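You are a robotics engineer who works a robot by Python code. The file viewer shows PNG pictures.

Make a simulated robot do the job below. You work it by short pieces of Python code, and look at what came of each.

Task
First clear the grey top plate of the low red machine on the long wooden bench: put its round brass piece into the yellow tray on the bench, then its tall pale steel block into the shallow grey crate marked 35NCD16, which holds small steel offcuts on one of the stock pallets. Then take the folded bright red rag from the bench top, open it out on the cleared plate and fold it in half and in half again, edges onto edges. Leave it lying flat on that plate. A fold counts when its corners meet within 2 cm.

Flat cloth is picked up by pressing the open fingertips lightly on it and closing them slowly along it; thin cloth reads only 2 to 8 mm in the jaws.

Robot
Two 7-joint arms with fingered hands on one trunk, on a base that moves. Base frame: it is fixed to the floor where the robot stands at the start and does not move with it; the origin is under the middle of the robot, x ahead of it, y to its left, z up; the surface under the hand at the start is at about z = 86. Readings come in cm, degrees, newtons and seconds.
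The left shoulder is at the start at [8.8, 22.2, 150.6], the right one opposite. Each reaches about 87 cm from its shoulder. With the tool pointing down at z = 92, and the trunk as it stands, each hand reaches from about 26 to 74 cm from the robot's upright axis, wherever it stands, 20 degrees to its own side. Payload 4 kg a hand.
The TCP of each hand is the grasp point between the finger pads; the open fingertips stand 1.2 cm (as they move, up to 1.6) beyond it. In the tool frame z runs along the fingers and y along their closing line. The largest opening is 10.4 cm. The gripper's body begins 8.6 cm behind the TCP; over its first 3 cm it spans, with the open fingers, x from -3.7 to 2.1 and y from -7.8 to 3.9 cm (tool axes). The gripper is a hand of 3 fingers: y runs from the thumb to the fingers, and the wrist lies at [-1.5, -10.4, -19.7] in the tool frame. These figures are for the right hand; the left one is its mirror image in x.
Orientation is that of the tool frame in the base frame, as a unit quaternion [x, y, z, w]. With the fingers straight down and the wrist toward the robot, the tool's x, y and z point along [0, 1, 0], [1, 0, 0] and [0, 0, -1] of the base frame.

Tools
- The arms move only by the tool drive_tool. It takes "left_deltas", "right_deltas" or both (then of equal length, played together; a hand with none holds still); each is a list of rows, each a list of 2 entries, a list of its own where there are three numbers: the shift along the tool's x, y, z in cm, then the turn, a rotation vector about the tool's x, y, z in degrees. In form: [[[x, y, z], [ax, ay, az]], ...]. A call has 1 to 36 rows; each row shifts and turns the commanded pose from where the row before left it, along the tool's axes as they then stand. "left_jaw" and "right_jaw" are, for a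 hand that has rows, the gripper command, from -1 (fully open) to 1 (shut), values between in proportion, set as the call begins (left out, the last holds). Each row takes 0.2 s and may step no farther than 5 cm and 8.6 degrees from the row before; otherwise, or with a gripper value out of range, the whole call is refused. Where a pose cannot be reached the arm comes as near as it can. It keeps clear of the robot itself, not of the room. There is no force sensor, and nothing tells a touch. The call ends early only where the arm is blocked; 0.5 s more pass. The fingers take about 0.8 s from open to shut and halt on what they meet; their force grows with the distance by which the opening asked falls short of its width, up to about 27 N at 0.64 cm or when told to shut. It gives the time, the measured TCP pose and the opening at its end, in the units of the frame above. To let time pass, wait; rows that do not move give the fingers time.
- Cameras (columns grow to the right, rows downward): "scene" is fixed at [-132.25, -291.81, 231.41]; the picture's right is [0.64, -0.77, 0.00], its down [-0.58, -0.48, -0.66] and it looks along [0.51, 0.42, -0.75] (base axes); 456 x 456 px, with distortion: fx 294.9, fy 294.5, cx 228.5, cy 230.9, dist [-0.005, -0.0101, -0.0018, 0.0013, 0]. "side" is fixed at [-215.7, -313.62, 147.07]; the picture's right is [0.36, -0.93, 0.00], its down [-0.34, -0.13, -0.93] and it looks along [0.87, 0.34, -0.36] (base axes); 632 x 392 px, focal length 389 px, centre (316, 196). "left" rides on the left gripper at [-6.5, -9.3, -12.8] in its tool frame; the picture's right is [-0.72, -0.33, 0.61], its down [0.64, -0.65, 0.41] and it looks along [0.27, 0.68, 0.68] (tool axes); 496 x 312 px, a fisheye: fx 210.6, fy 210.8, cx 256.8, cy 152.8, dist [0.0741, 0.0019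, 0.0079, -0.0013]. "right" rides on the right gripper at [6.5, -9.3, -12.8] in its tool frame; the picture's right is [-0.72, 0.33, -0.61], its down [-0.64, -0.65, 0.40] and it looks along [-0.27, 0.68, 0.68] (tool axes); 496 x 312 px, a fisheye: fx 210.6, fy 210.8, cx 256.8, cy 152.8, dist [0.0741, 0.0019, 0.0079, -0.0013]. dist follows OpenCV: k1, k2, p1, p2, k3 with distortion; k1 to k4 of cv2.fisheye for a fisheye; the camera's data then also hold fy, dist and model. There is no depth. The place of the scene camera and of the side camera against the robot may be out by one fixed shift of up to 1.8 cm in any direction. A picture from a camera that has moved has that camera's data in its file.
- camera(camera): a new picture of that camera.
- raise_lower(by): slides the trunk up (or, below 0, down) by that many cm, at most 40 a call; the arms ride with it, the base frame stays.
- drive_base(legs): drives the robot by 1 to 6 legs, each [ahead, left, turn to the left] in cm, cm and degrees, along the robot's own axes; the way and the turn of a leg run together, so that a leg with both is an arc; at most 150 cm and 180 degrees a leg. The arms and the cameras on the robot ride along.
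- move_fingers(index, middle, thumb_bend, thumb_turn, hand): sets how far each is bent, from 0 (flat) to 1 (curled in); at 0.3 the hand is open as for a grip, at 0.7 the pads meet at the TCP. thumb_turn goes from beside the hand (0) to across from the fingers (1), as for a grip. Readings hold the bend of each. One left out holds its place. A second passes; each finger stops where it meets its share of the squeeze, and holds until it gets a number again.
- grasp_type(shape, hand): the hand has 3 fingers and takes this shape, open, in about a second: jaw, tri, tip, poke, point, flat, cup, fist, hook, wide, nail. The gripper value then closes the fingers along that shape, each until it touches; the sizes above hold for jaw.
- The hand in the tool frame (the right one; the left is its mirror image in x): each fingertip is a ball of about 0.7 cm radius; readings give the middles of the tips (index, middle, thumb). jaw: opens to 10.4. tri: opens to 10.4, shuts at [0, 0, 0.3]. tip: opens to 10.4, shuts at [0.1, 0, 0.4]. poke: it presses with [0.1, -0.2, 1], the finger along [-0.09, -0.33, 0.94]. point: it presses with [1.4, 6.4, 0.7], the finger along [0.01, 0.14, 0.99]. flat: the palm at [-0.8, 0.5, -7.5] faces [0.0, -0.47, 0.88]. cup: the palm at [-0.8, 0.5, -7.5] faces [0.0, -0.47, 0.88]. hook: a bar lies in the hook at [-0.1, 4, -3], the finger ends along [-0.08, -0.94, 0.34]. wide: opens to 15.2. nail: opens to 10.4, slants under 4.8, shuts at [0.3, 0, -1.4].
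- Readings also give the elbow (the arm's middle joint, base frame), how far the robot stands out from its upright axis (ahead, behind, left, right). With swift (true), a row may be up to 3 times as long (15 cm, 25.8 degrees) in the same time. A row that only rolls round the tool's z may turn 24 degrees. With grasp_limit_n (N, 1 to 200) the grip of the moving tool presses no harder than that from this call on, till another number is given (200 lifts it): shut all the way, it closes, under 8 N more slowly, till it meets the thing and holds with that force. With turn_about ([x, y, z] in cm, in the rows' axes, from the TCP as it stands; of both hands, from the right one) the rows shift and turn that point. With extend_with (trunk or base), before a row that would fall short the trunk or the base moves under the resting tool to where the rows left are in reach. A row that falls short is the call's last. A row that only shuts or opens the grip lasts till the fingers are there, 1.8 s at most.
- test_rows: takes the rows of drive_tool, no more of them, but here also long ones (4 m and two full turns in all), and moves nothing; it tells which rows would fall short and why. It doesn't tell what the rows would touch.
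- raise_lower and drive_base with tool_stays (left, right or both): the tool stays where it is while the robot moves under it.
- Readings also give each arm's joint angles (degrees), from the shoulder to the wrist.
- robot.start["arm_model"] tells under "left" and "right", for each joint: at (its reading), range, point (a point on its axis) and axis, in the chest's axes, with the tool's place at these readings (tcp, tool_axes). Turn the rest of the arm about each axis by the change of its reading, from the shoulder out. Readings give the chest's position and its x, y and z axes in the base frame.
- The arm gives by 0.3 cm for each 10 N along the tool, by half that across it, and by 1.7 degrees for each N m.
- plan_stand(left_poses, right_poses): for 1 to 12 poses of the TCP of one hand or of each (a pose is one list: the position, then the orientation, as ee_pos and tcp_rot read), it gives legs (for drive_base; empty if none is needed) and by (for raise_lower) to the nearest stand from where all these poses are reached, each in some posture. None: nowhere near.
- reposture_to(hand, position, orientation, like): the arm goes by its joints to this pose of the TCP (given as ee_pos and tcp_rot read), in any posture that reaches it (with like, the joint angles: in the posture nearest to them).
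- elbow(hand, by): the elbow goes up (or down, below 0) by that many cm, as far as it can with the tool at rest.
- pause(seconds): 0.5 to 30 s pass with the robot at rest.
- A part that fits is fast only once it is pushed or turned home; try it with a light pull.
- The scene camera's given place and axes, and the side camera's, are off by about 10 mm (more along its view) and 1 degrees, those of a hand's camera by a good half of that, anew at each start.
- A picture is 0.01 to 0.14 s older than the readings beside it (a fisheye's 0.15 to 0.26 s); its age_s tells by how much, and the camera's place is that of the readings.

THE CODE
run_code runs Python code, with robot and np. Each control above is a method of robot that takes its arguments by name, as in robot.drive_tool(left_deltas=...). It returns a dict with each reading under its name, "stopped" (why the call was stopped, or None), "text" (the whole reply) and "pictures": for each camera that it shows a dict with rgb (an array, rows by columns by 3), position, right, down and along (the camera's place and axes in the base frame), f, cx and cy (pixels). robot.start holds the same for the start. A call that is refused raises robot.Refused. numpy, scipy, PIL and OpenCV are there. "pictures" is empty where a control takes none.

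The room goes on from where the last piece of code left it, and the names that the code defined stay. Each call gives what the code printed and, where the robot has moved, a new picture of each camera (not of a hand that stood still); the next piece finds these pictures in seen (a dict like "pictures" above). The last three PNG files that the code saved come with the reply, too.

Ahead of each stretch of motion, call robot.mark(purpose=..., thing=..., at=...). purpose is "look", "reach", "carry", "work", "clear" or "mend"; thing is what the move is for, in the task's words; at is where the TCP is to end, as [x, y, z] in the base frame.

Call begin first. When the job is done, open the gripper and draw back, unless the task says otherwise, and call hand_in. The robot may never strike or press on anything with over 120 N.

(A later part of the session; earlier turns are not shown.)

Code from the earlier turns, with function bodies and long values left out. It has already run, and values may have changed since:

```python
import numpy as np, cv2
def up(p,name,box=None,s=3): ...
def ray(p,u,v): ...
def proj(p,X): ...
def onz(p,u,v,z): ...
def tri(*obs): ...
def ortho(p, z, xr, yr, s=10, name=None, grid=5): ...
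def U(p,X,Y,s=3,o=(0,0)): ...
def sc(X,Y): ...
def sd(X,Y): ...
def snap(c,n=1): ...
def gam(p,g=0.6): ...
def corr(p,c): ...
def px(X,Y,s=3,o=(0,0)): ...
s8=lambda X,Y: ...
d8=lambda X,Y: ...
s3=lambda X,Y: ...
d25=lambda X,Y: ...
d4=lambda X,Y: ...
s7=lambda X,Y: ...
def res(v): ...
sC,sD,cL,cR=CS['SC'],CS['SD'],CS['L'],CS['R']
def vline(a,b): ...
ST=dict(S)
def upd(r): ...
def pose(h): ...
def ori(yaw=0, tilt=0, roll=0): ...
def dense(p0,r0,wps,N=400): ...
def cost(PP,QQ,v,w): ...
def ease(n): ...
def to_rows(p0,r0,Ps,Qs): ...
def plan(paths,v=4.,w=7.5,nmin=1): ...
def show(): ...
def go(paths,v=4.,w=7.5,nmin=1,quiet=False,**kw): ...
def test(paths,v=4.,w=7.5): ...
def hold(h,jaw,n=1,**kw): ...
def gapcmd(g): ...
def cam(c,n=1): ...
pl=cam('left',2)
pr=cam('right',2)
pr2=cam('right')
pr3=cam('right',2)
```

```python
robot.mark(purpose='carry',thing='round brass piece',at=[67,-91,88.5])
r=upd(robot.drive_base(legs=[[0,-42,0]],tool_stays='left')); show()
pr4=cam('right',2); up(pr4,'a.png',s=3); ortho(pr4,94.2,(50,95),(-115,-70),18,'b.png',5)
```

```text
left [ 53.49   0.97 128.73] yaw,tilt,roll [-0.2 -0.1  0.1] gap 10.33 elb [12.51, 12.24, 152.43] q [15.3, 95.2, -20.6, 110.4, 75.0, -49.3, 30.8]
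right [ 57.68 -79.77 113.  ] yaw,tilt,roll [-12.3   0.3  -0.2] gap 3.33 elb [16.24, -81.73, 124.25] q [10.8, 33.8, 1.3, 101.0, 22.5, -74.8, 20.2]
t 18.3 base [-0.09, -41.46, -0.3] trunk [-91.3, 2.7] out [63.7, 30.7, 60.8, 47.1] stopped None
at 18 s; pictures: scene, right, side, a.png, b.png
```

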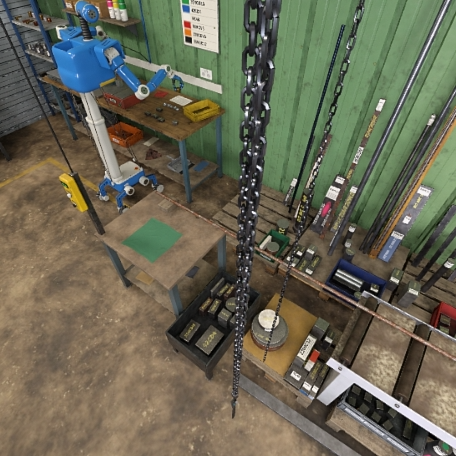

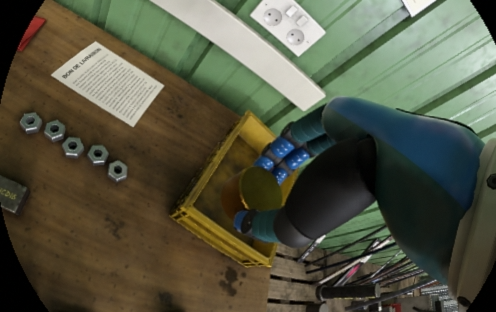

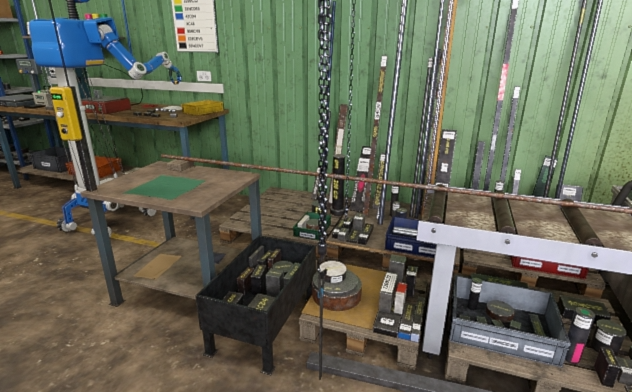

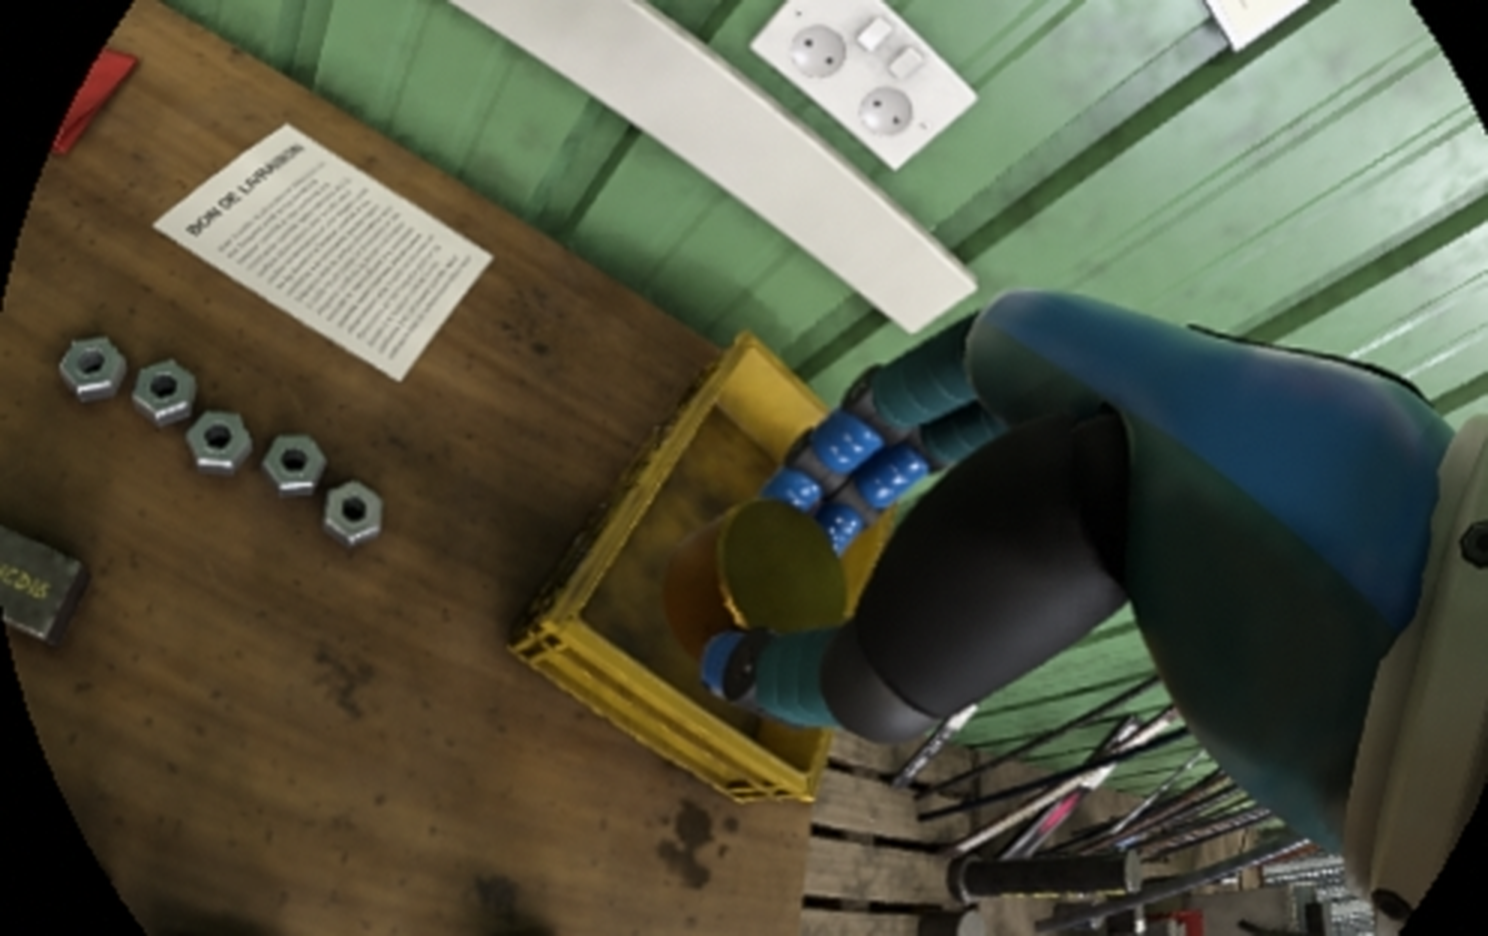

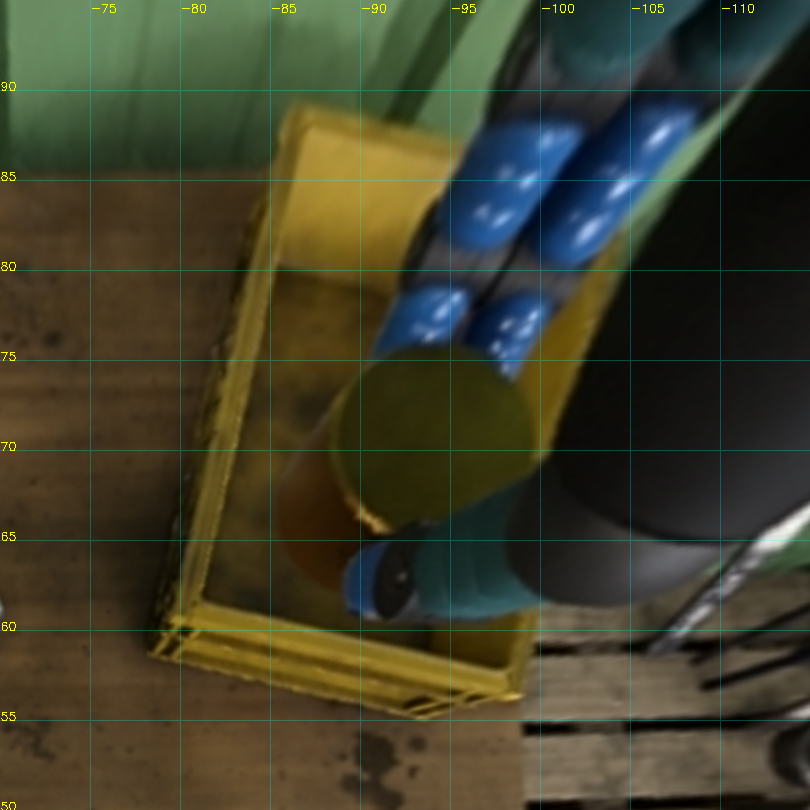

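```python
robot.mark(purpose='carry',thing='round brass piece',at=[68.5,-91,88.3])
r=upd(robot.raise_lower(by=-12)); show()
path={'right':[([66,-88.5,99.5],ori(-16)),([68.5,-91,95],ori(-18)),([68.5,-91,88.3],ori(-18))]}
t=test(path,3)
```

```text
left [ 53.47   1.16 116.78] yaw,tilt,roll [-0.2 -0.1  0.1] gap 10.33 elb [12.48, 12.5, 140.58] q [15.7, 95.2, -21.0, 110.4, 75.1, -49.2, 30.9]
right [ 57.69 -79.82 101.2 ] yaw,tilt,roll [-12.5   0.3  -0.1] gap 3.33 elb [15.89, -81.44, 112.29] q [10.9, 33.7, 1.3, 100.9, 22.5, -74.9, 20.2]
t 20.4 base [-0.08, -41.45, -0.3] trunk [-79.3, 14.7] out [63.7, 30.7, 60.9, 46.9] stopped None
every row is in reach
right fingertips at the last pose, as now bent (base frame): [[71.2, -91.4, 87.8], [70.6, -93.0, 87.8], [66.1, -90.4, 87.9]]
at 20 s; pictures: scene, right, left, side
```

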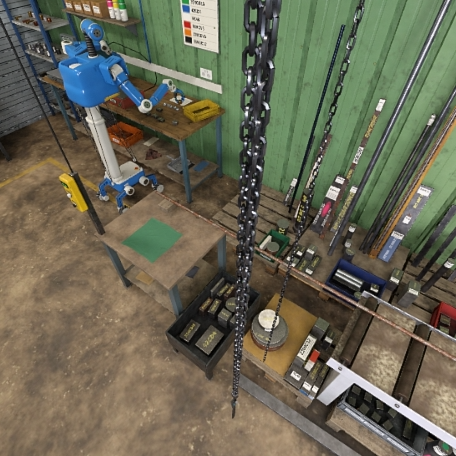

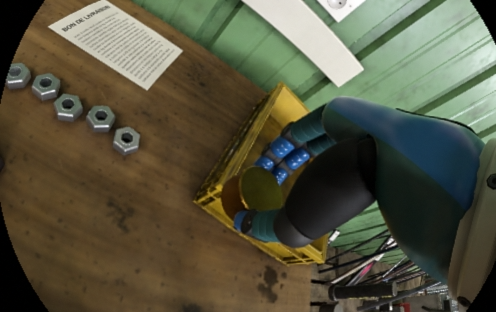

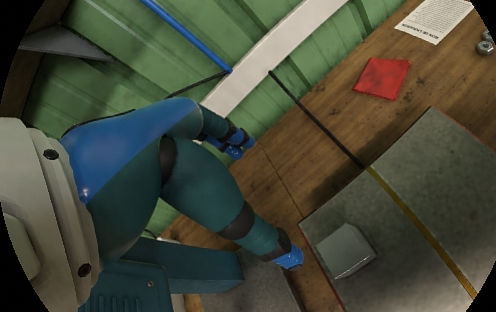

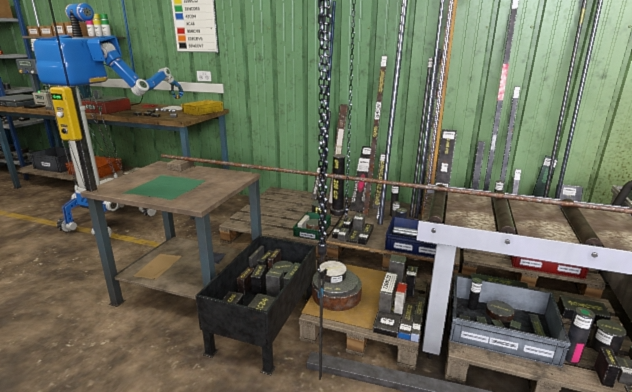

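```python
pl5=cam('left',2)
r=go(path,v=3)
pr5=cam('right',2); up(pr5,'a.png',s=3); up(pl5,'b.png',s=3)
```

```text
rows 10
left [ 53.3    1.37 116.82] yaw,tilt,roll [-0.2 -0.1  0.1] gap 10.33 elb [12.46, 12.26, 141.14] q [15.5, 95.4, -21.0, 110.4, 75.1, -49.0, 30.9]
right [ 68.63 -90.87  88.82] yaw,tilt,roll [-18.    0.3  -0. ] gap 3.34 elb [29.34, -78.36, 118.74] q [37.8, 31.2, 0.8, 32.1, 28.4, -38.5, -0.2]
t 22.9 base [-0.08, -41.45, -0.3] trunk [-79.3, 14.7] out [74.5, 30.7, 61.1, 52.7] stopped None
at 23 s; pictures: scene, right, side, a.png, b.png
```

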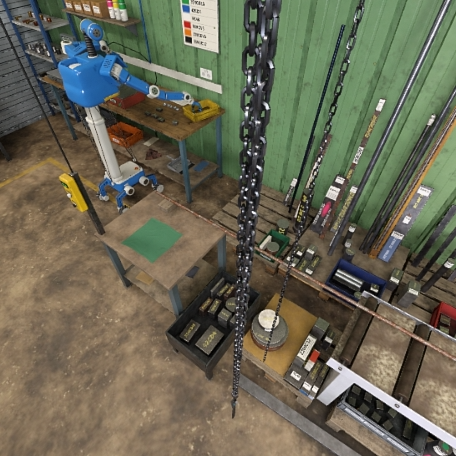

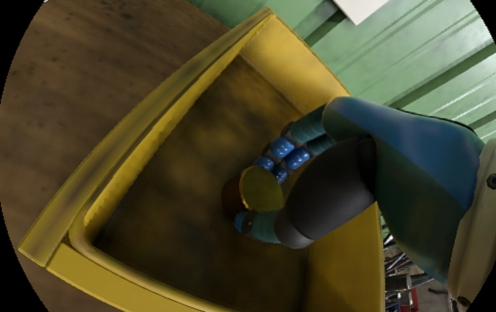

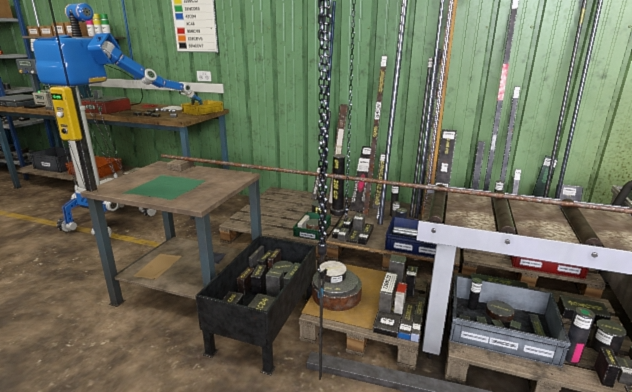

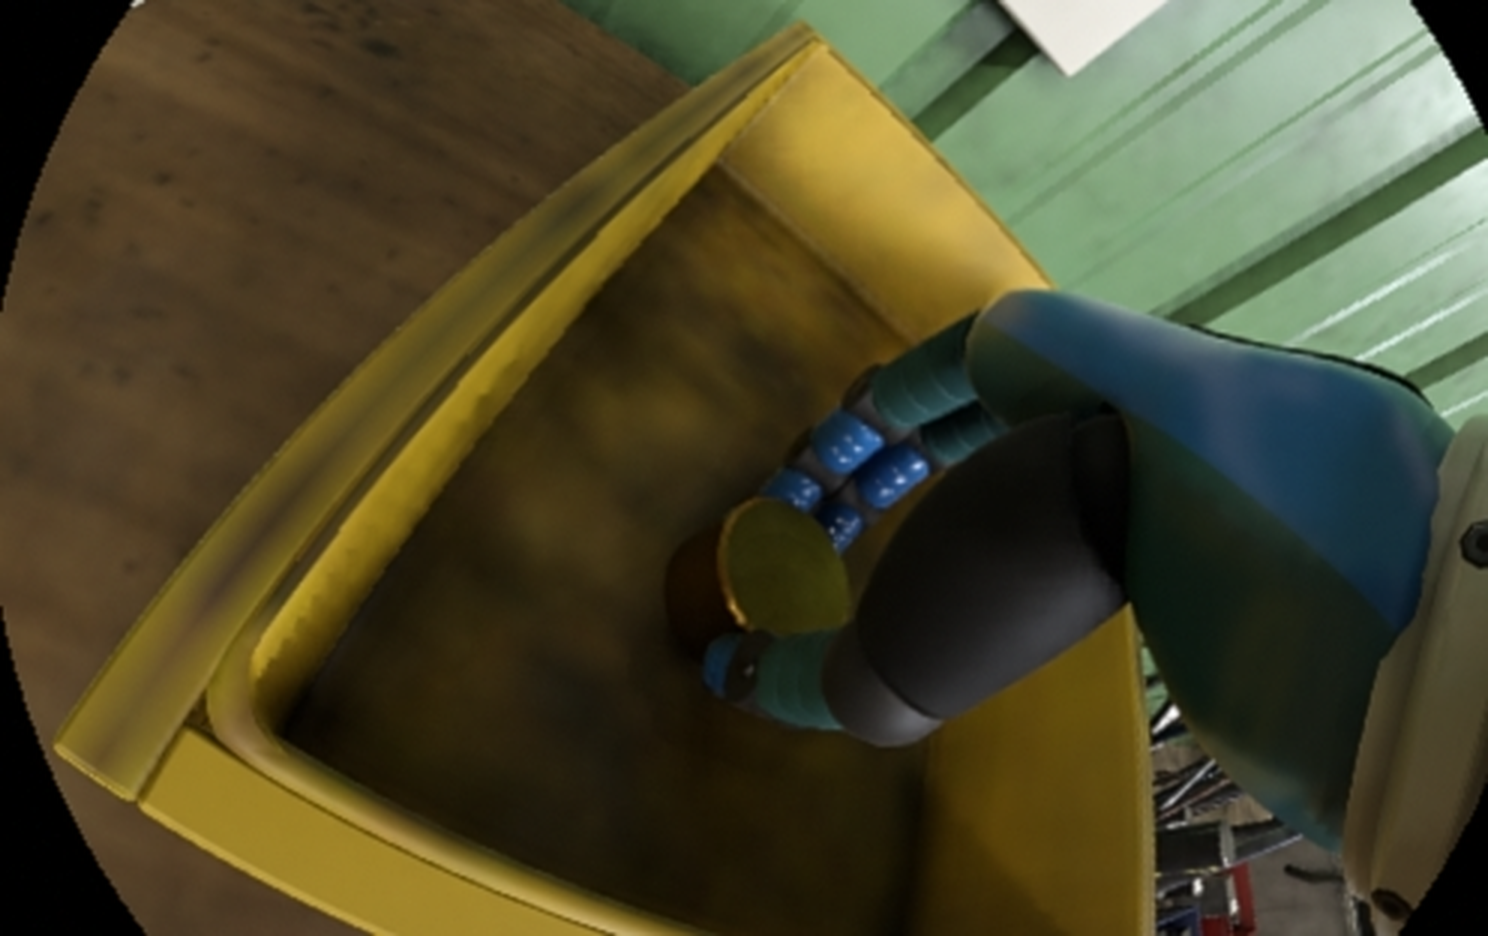

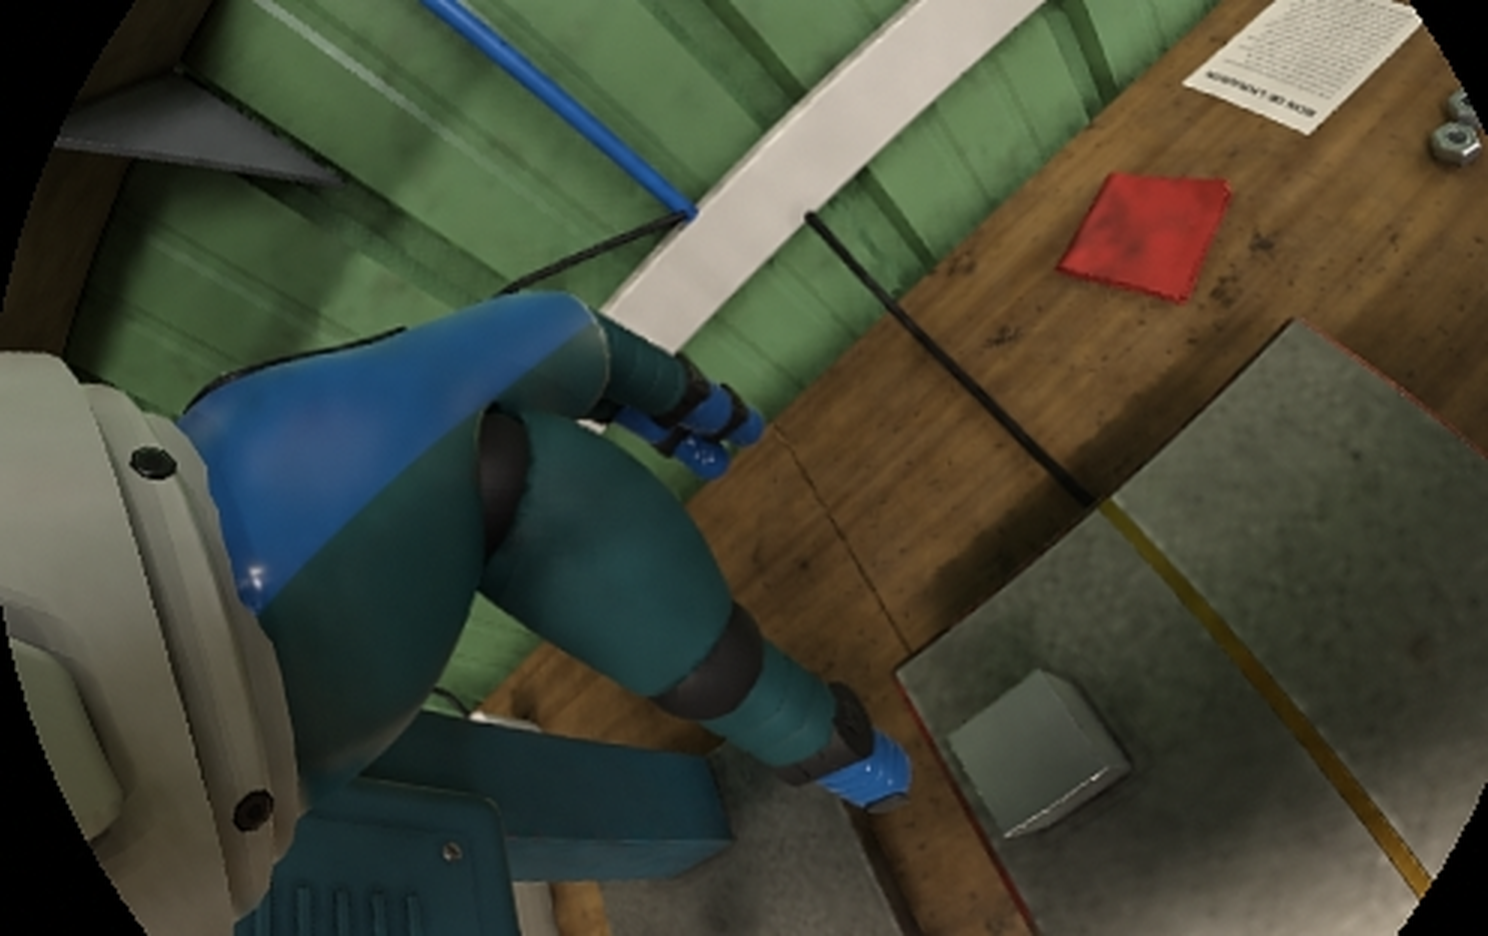

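```python
print(tri(U(pr4,718,405),U(pr5,718,160)), tri(U(pr4,745,333),U(pr5,803,22)))
for uv in [(946,737),(1039,670),(1112,763),(1005,838)]: print(onz(pl5,*px(*uv),103.9))
print(tri(U(pl5,894,671),U(pl,969,695),U(pr,277,110)), tri(U(pl5,1293,320),U(cL,1286,421),U(pr,797,546)))
print(pr5['position'])
```

```text
(array([ 84.55, -87.09,  89.5 ]), [0.66, 0.66]) (array([ 88.53, -86.15,  94.46]), [0.07, 0.07])
[ 50.83   3.49 103.9 ]
[ 50.97  -1.31 103.9 ]
[ 46.34  -1.73 103.9 ]
[ 46.04   3.3  103.9 ]
(array([57.27,  6.59, 97.29]), [0.1, 0.11, 0.02]) (array([ 58.57, -23.05,  96.61]), [0.03, 0.06, 0.09])
[ 61.8  -81.89 101.31]
at 23 s; pictures: none, as the robot has not moved
```

```python
robot.mark(purpose='clear',thing='round brass piece',at=[40,-70,106])
hold('right',gapcmd(6.5),2)
r=go({'right':[([68,-90.5,96],ori(-18)),([62,-86,102],ori(-14))]},quiet=True)
pr6=cam('right'); up(pr6,'a.png',s=2)
robot.mark(purpose='reach',thing='tall pale steel block',at=[48.55,0.8,101.4])
r=go({'right':[([48,-75,106],ori(-6)),([38,-68,106],ori(0))],'left':[([48.9,0.9,109],ori(2)),([48.55,0.8,101.4],ori(2))]},left_jaw=gapcmd(8.5))
pl6=cam('left'); up(pl6,'b.png',s=2); ortho(pl6,103.9,(38,58),(-10,10),30,'c.png',1)
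```

```text
rows 9
left [ 48.19   0.69 101.68] yaw,tilt,roll [ 1.9 -0.2  0. ] gap 8.42 elb [9.99, 12.44, 134.19] q [1.2, 85.7, -26.8, 112.8, 47.2, -38.5, 46.7]
right [ 38.64 -68.67 105.96] yaw,tilt,roll [-0.2 -0.1 -0.1] gap 6.4 elb [1.78, -81.77, 111.21] q [-14.1, 33.1, -0.1, 143.9, 22.8, -87.5, 23.2]
t 29.6 base [-0.09, -41.45, -0.3] trunk [-79.3, 14.7] out [55.5, 30.7, 61.1, 47.3] stopped None
at 30 s; pictures: scene, right, left, side, a.png, b.png, c.png
```

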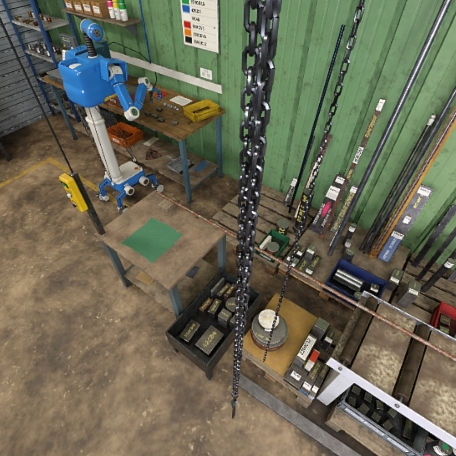

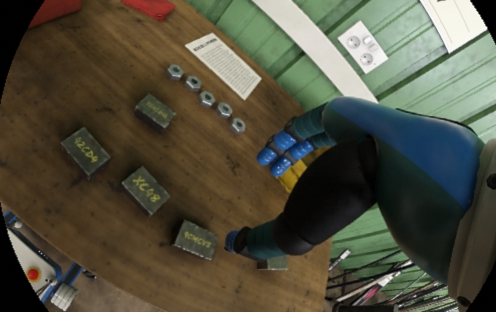

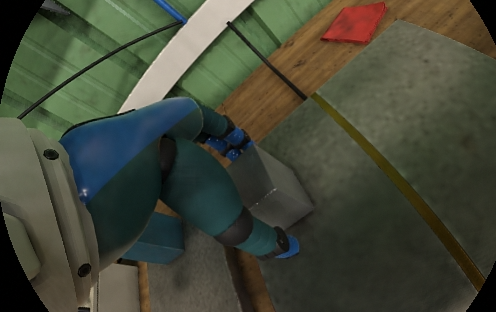

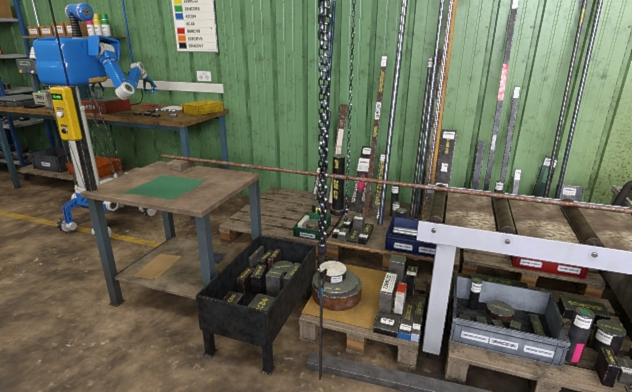

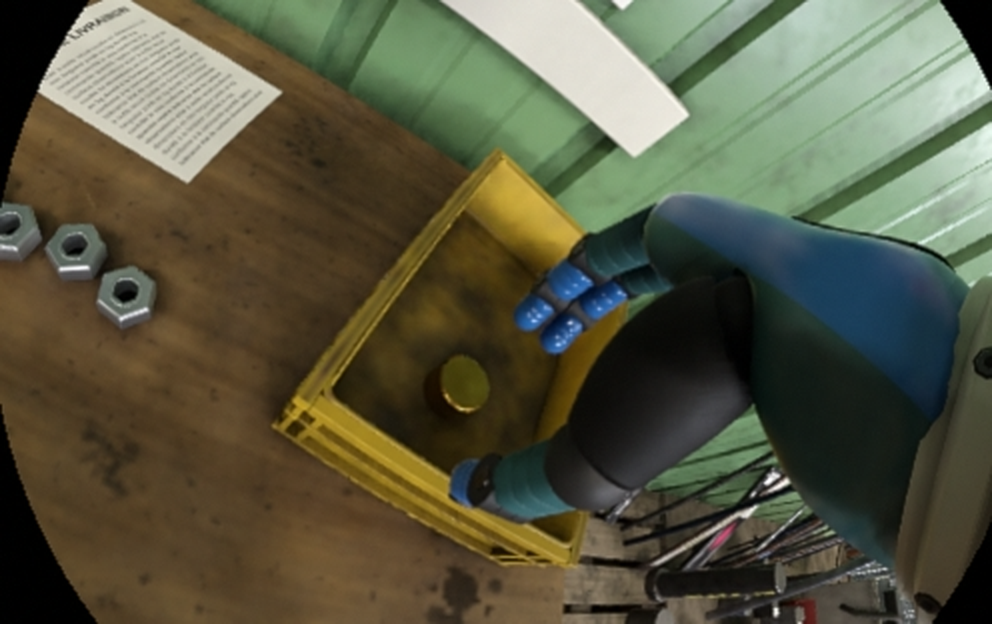

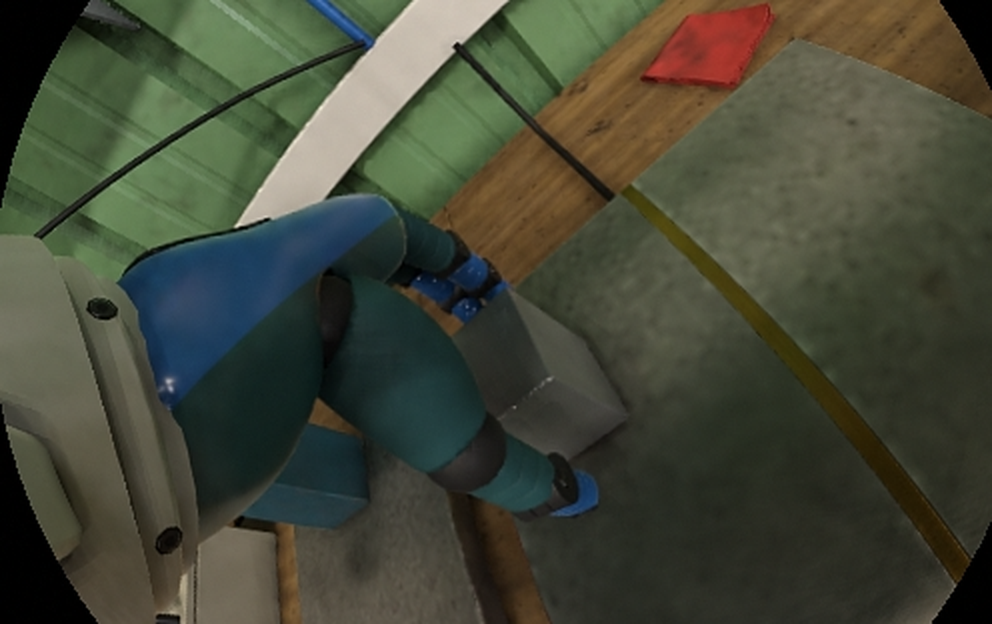

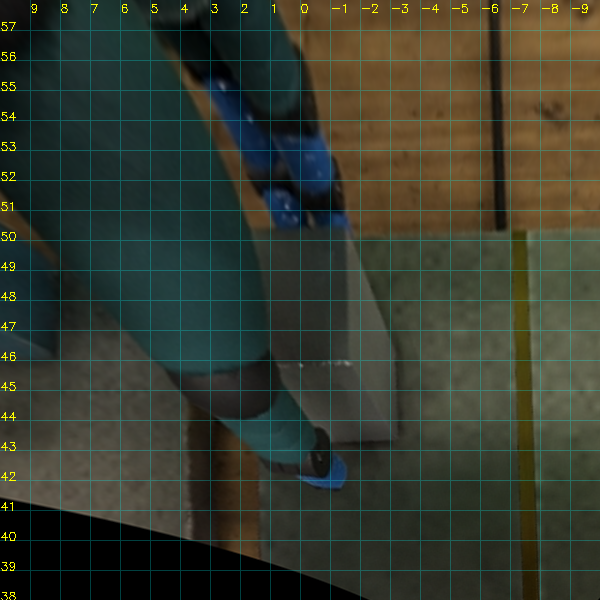

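```python
r=hold('left',1,1); print(ST['left_finger_gap'],ST['left_fingertips'])
robot.mark(purpose='carry',thing='tall pale steel block',at=[-46,-354,19.5])
r=go({'left':[([48.1,0.3,106],ori(2)),([45,-7,109],ori(1)),([41,-20,109],ori(0))]},v=3)
pl7=cam('left'); up(pl7,'a.png',s=3); print(ST['left_fingertips'])
```

```text
4.39 [[-0.58, 3.39, 0.36], [1.11, 3.45, 0.42], [-0.02, -2.61, 0.33]]
rows 11
left [ 41.69 -18.2  109.08] yaw,tilt,roll [ 0.5 -0.2 -0.3] gap 4.2 elb [9.94, 4.4, 116.31] q [0.4, 48.5, -11.9, 143.9, 27.6, -91.0, 44.0]
right [ 38.81 -68.59 105.88] yaw,tilt,roll [-0.2 -0.1 -0.1] gap 6.4 elb [1.95, -81.59, 111.19] q [-14.2, 32.5, 0.0, 143.9, 22.5, -87.6, 22.6]
t 35.0 base [-0.09, -41.45, -0.3] trunk [-79.3, 14.7] out [48.2, 30.7, 53.9, 46.9] stopped None
[[-0.64, 3.31, 0.45], [1.11, 3.45, 0.42], [-0.19, -2.49, 0.38]]
at 35 s; pictures: scene, left, side, a.png
```

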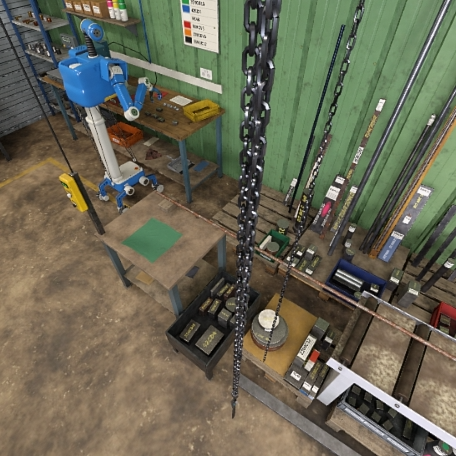

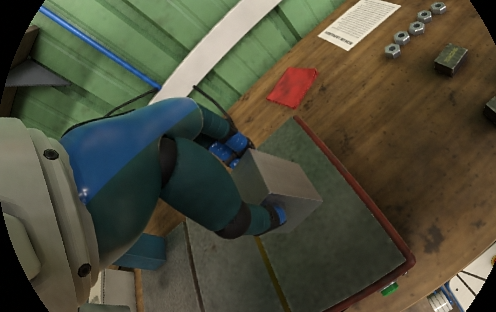

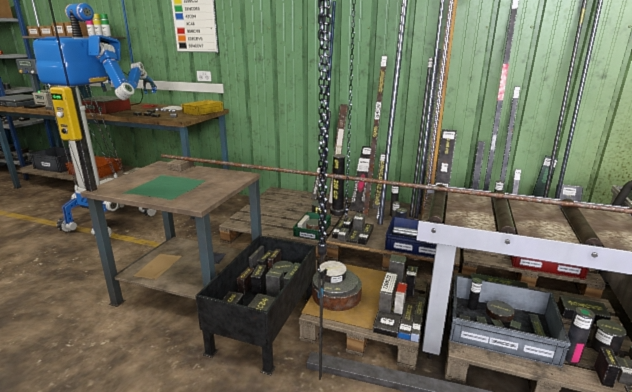

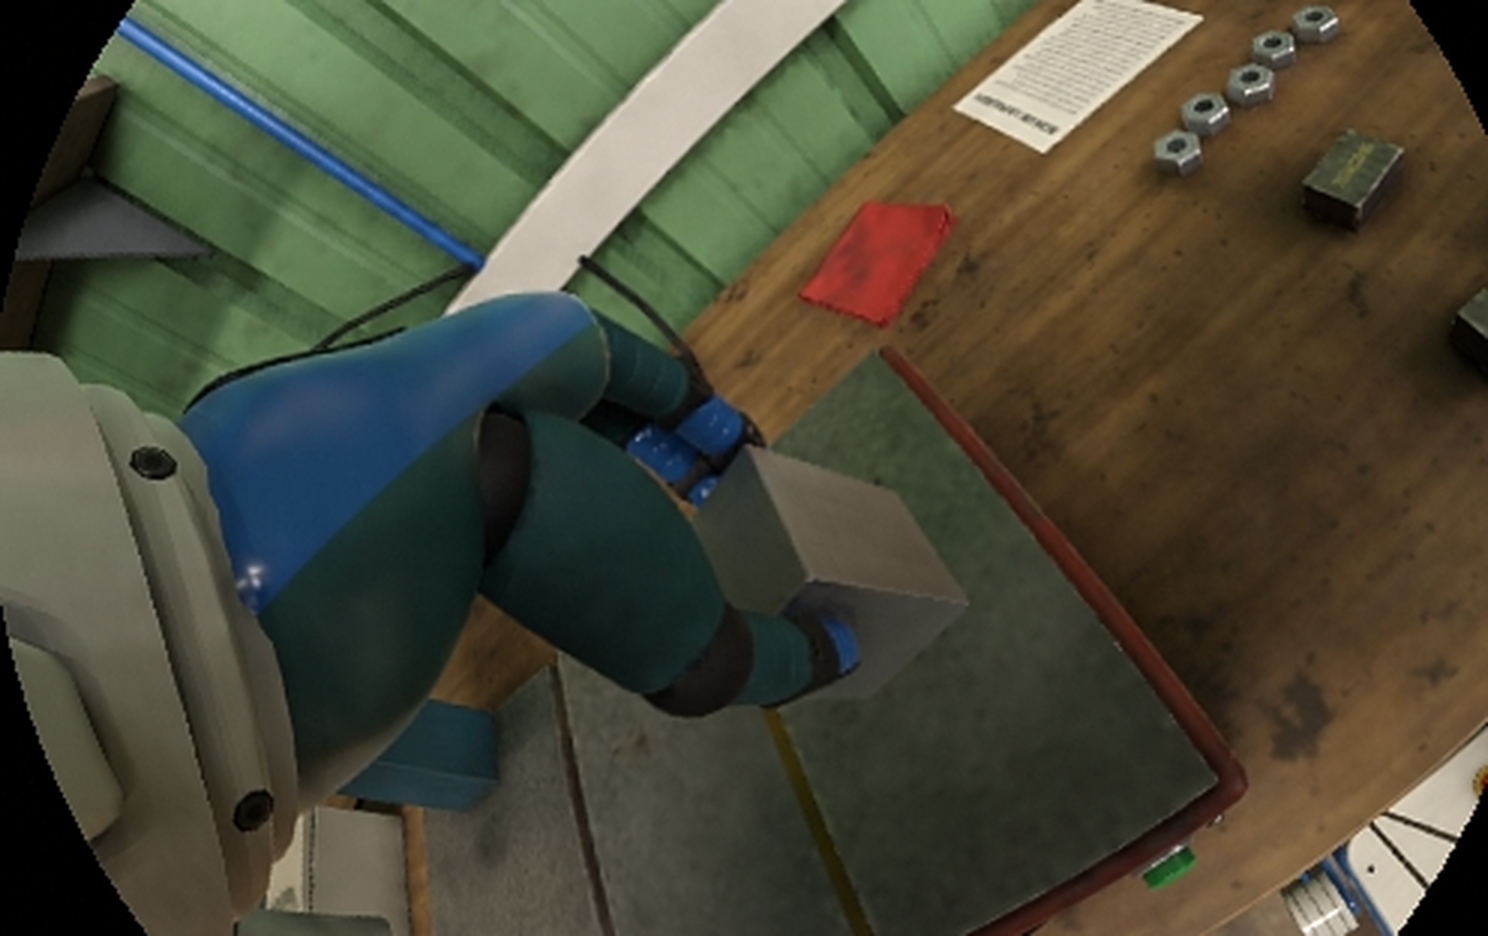

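```python
def legs_to(wps,start=None):
    x,y,h=start or ST['robot x, y, heading']; out=[]; tr=[]
    for X,Y,H in wps:
        th=np.radians(H-h); c,s=np.cos(np.radians(h)),np.sin(np.radians(h)); Rm=np.array([[c,-s],[s,c]])
        d=Rm.T@np.array([X-x,Y-y])
        V=lambda t: np.eye(2) if abs(t)<1e-6 else np.array([[np.sin(t)/t,-(1-np.cos(t))/t],[(1-np.cos(t))/t,np.sin(t)/t]])
        a=np.linalg.solve(V(th),d); out.append([round(float(a[0]),2),round(float(a[1]),2),round(float(H-h),2)])
        for k in np.linspace(0,1,25): tr.append([*(np.array([x,y])+Rm@V(th*k)@(a*k)),h+(H-h)*k])
        x,y,h=X,Y,H
    return out,np.array(tr)
BODY=np.array([[31,28],[31,-28],[-31,28],[-31,-28],[49,27],[49,18],[47,-31],[47,-22],[10,54],[2,-47],[28,42],[22,-42],[-20,30],[-20,-30]],float)
OBS={'table':(-86,-24,-206,-131),'pendant':(-93,-78,-142,-128),'bin':(-97,-33,-246,-206),'chain':(-108,-100,-277,-268),'thin':(-82,-77,-277,-271),'bar':(-86,-70,-400,-255)}
def clear(tr):
    o={k:1e9 for k in OBS}; xm=0
    for x,y,h in tr:
        c,s=np.cos(np.radians(h)),np.sin(np.radians(h)); P=BODY@np.array([[c,s],[-s,c]])+[x,y]; xm=min(xm,P[:,0].min())
        for k,(a,b,cc,d) in OBS.items():
            o[k]=min(o[k],np.hypot(np.maximum(0,np.maximum(a-P[:,0],P[:,0]-b)),np.maximum(0,np.maximum(cc-P[:,1],P[:,1]-d))).min())
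    print({k:round(float(v)) for k,v in o.items()},'xmin',xm)
lg,tr=legs_to([(-90,-42,0),(-162,-125,-70)]); print(lg); clear(tr); print(tr[25::4])
lg,tr=legs_to([(-90,-42,0),(-145,-70,-35),(-165,-150,-65)]); print(lg); clear(tr); print(tr[25::6])
```

```text
[[-89.91, -0.79, 0.3], [-12.11, -116.39, -70.0]]
{'table': 0, 'pendant': 0, 'bin': 47, 'chain': 100, 'thin': 112, 'bar': 96} xmin -205.48151289028635
[[ -90.    -42.      0.  ]
 [ -93.97  -61.06  -11.67]
 [-101.72  -78.92  -23.33]
 [-112.92  -94.85  -35.  ]
 [-127.1  -108.19  -46.67]
 [-143.69 -118.38  -58.33]
 [-162.   -125.    -70.  ]]
[[-89.91, -0.79, 0.3], [-44.73, -43.92, -35.0], [48.99, -67.51, -30.0]]
{'table': 11, 'pendant': 3, 'bin': 32, 'chain': 84, 'thin': 96, 'bar': 80} xmin -206.75122946724116
[[ -90.    -42.      0.  ]
 [-101.98  -52.09   -8.75]
 [-115.35  -60.23  -17.5 ]
 [-129.8   -66.25  -26.25]
 [-145.    -70.    -35.  ]
 [-145.66  -87.36  -41.25]
 [-148.93 -107.94  -48.75]
 [-154.86 -127.91  -56.25]
 [-163.35 -146.94  -63.75]]
at 35 s; pictures: none, as the robot has not moved
```

```python
lg,tr=legs_to([(-125,-44,0),(-168,-100,-65)]); print(lg); clear(tr)
robot.mark(purpose='carry',thing='tall pale steel block',at=[-46,-354,19.5])
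r=upd(robot.drive_base(legs=lg)); show()
pr=cam('right');pl=cam('left'); up(pr,'a.png',s=2.5);up(pl,'b.png',s=2.5)
```

```text
[[-124.9, -2.88, 0.3], [-6.52, -74.25, -65.0]]
{'table': 21, 'pendant': 14, 'bin': 74, 'chain': 126, 'thin': 138, 'bar': 122} xmin -209.75122946724116
left [-125.39 -129.    108.97] yaw,tilt,roll [-63.5  -0.2  -0.2] gap 4.17 elb [-118.92, -90.99, 116.13] q [0.5, 48.6, -12.2, 143.9, 27.2, -91.0, 44.1]
right [-171.92 -148.75  105.88] yaw,tilt,roll [-64.1  -0.   -0.1] gap 6.4 elb [-199.47, -120.81, 111.32] q [-14.2, 32.5, 0.0, 143.9, 22.5, -87.5, 22.6]
t 45.1 base [-164.81, -102.05, -63.8] trunk [-79.3, 14.7] out [48.3, 32.8, 54.1, 46.8] stopped None
at 45 s; pictures: scene, right, left, side, a.png, b.png
```

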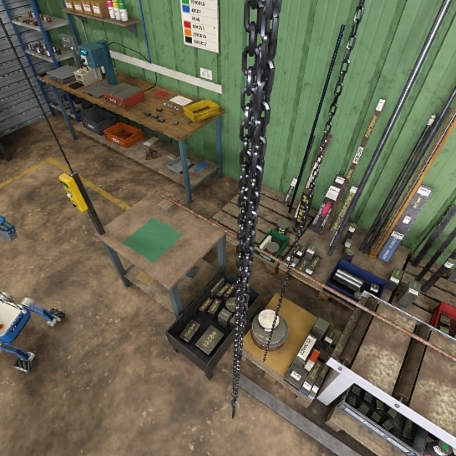

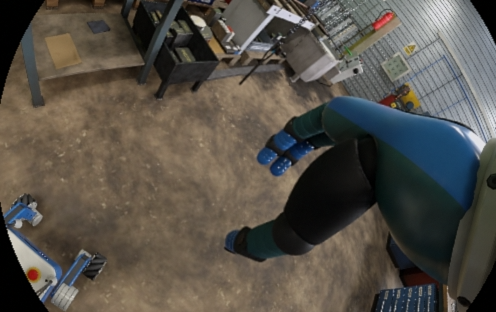

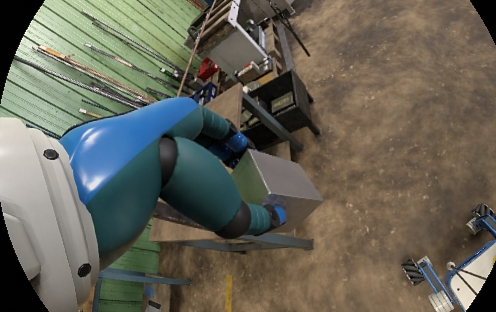

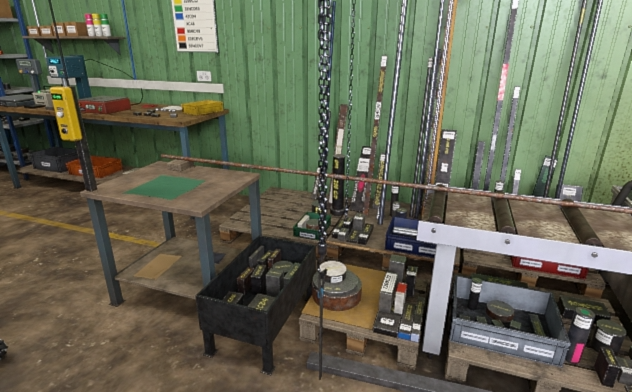

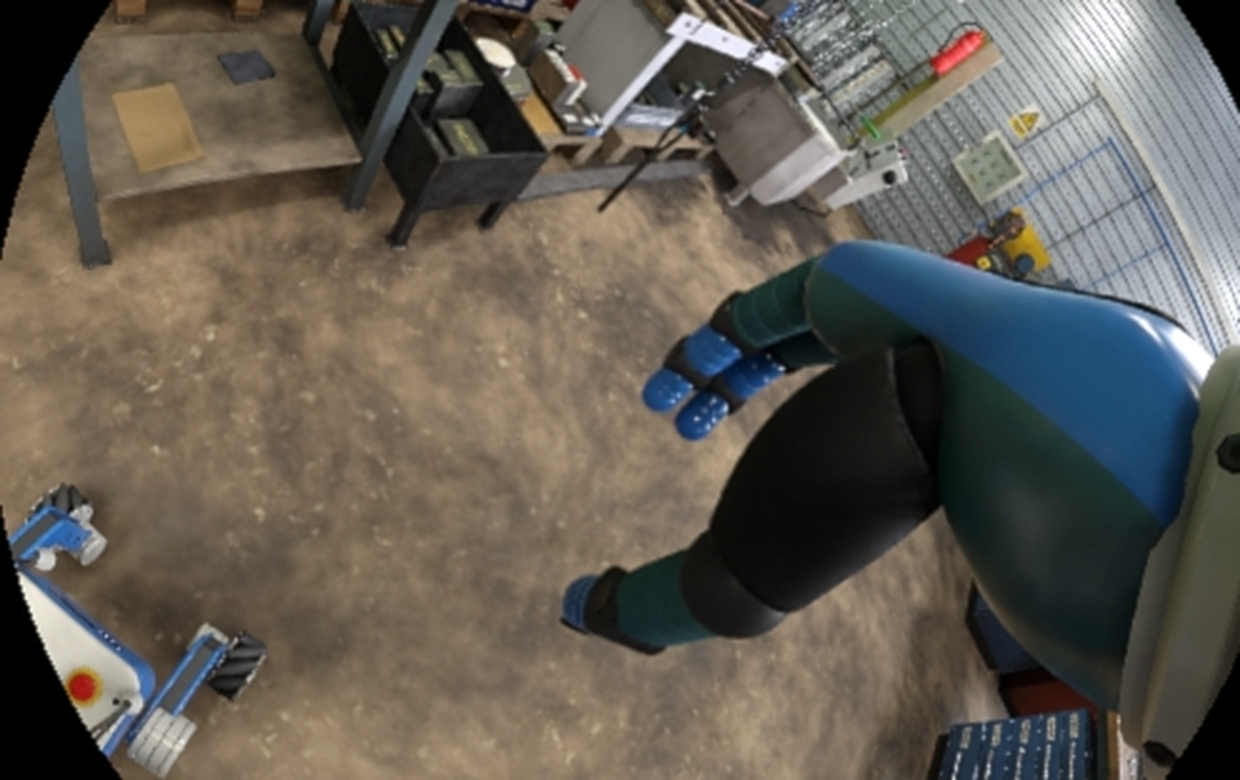

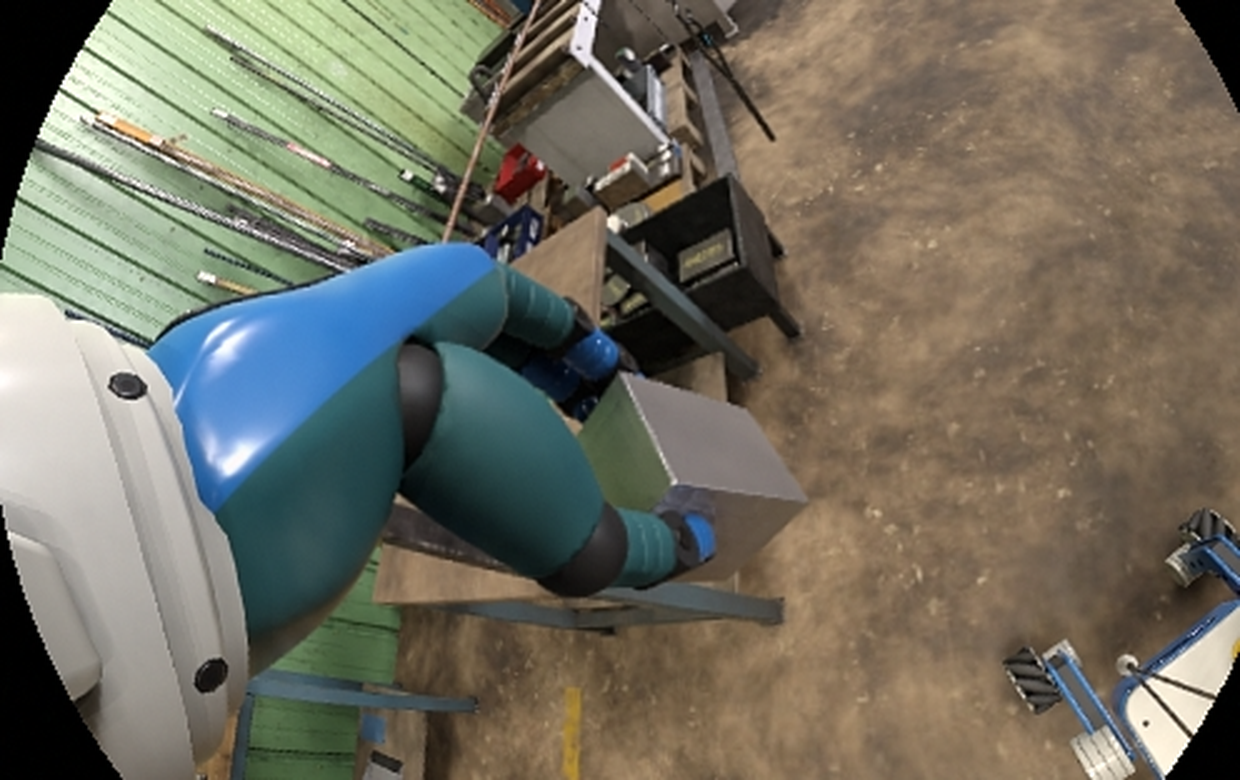

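```python
ortho(pr,0,(-420,0),(-620,-80),2,'a.png',20); ortho(pl,0,(-420,0),(-620,-80),2,'b.png',20)
up(pr,'c.png',(200,0,420,120),s=6)
```

```text
at 45 s; pictures: a.png, b.png, c.png
```

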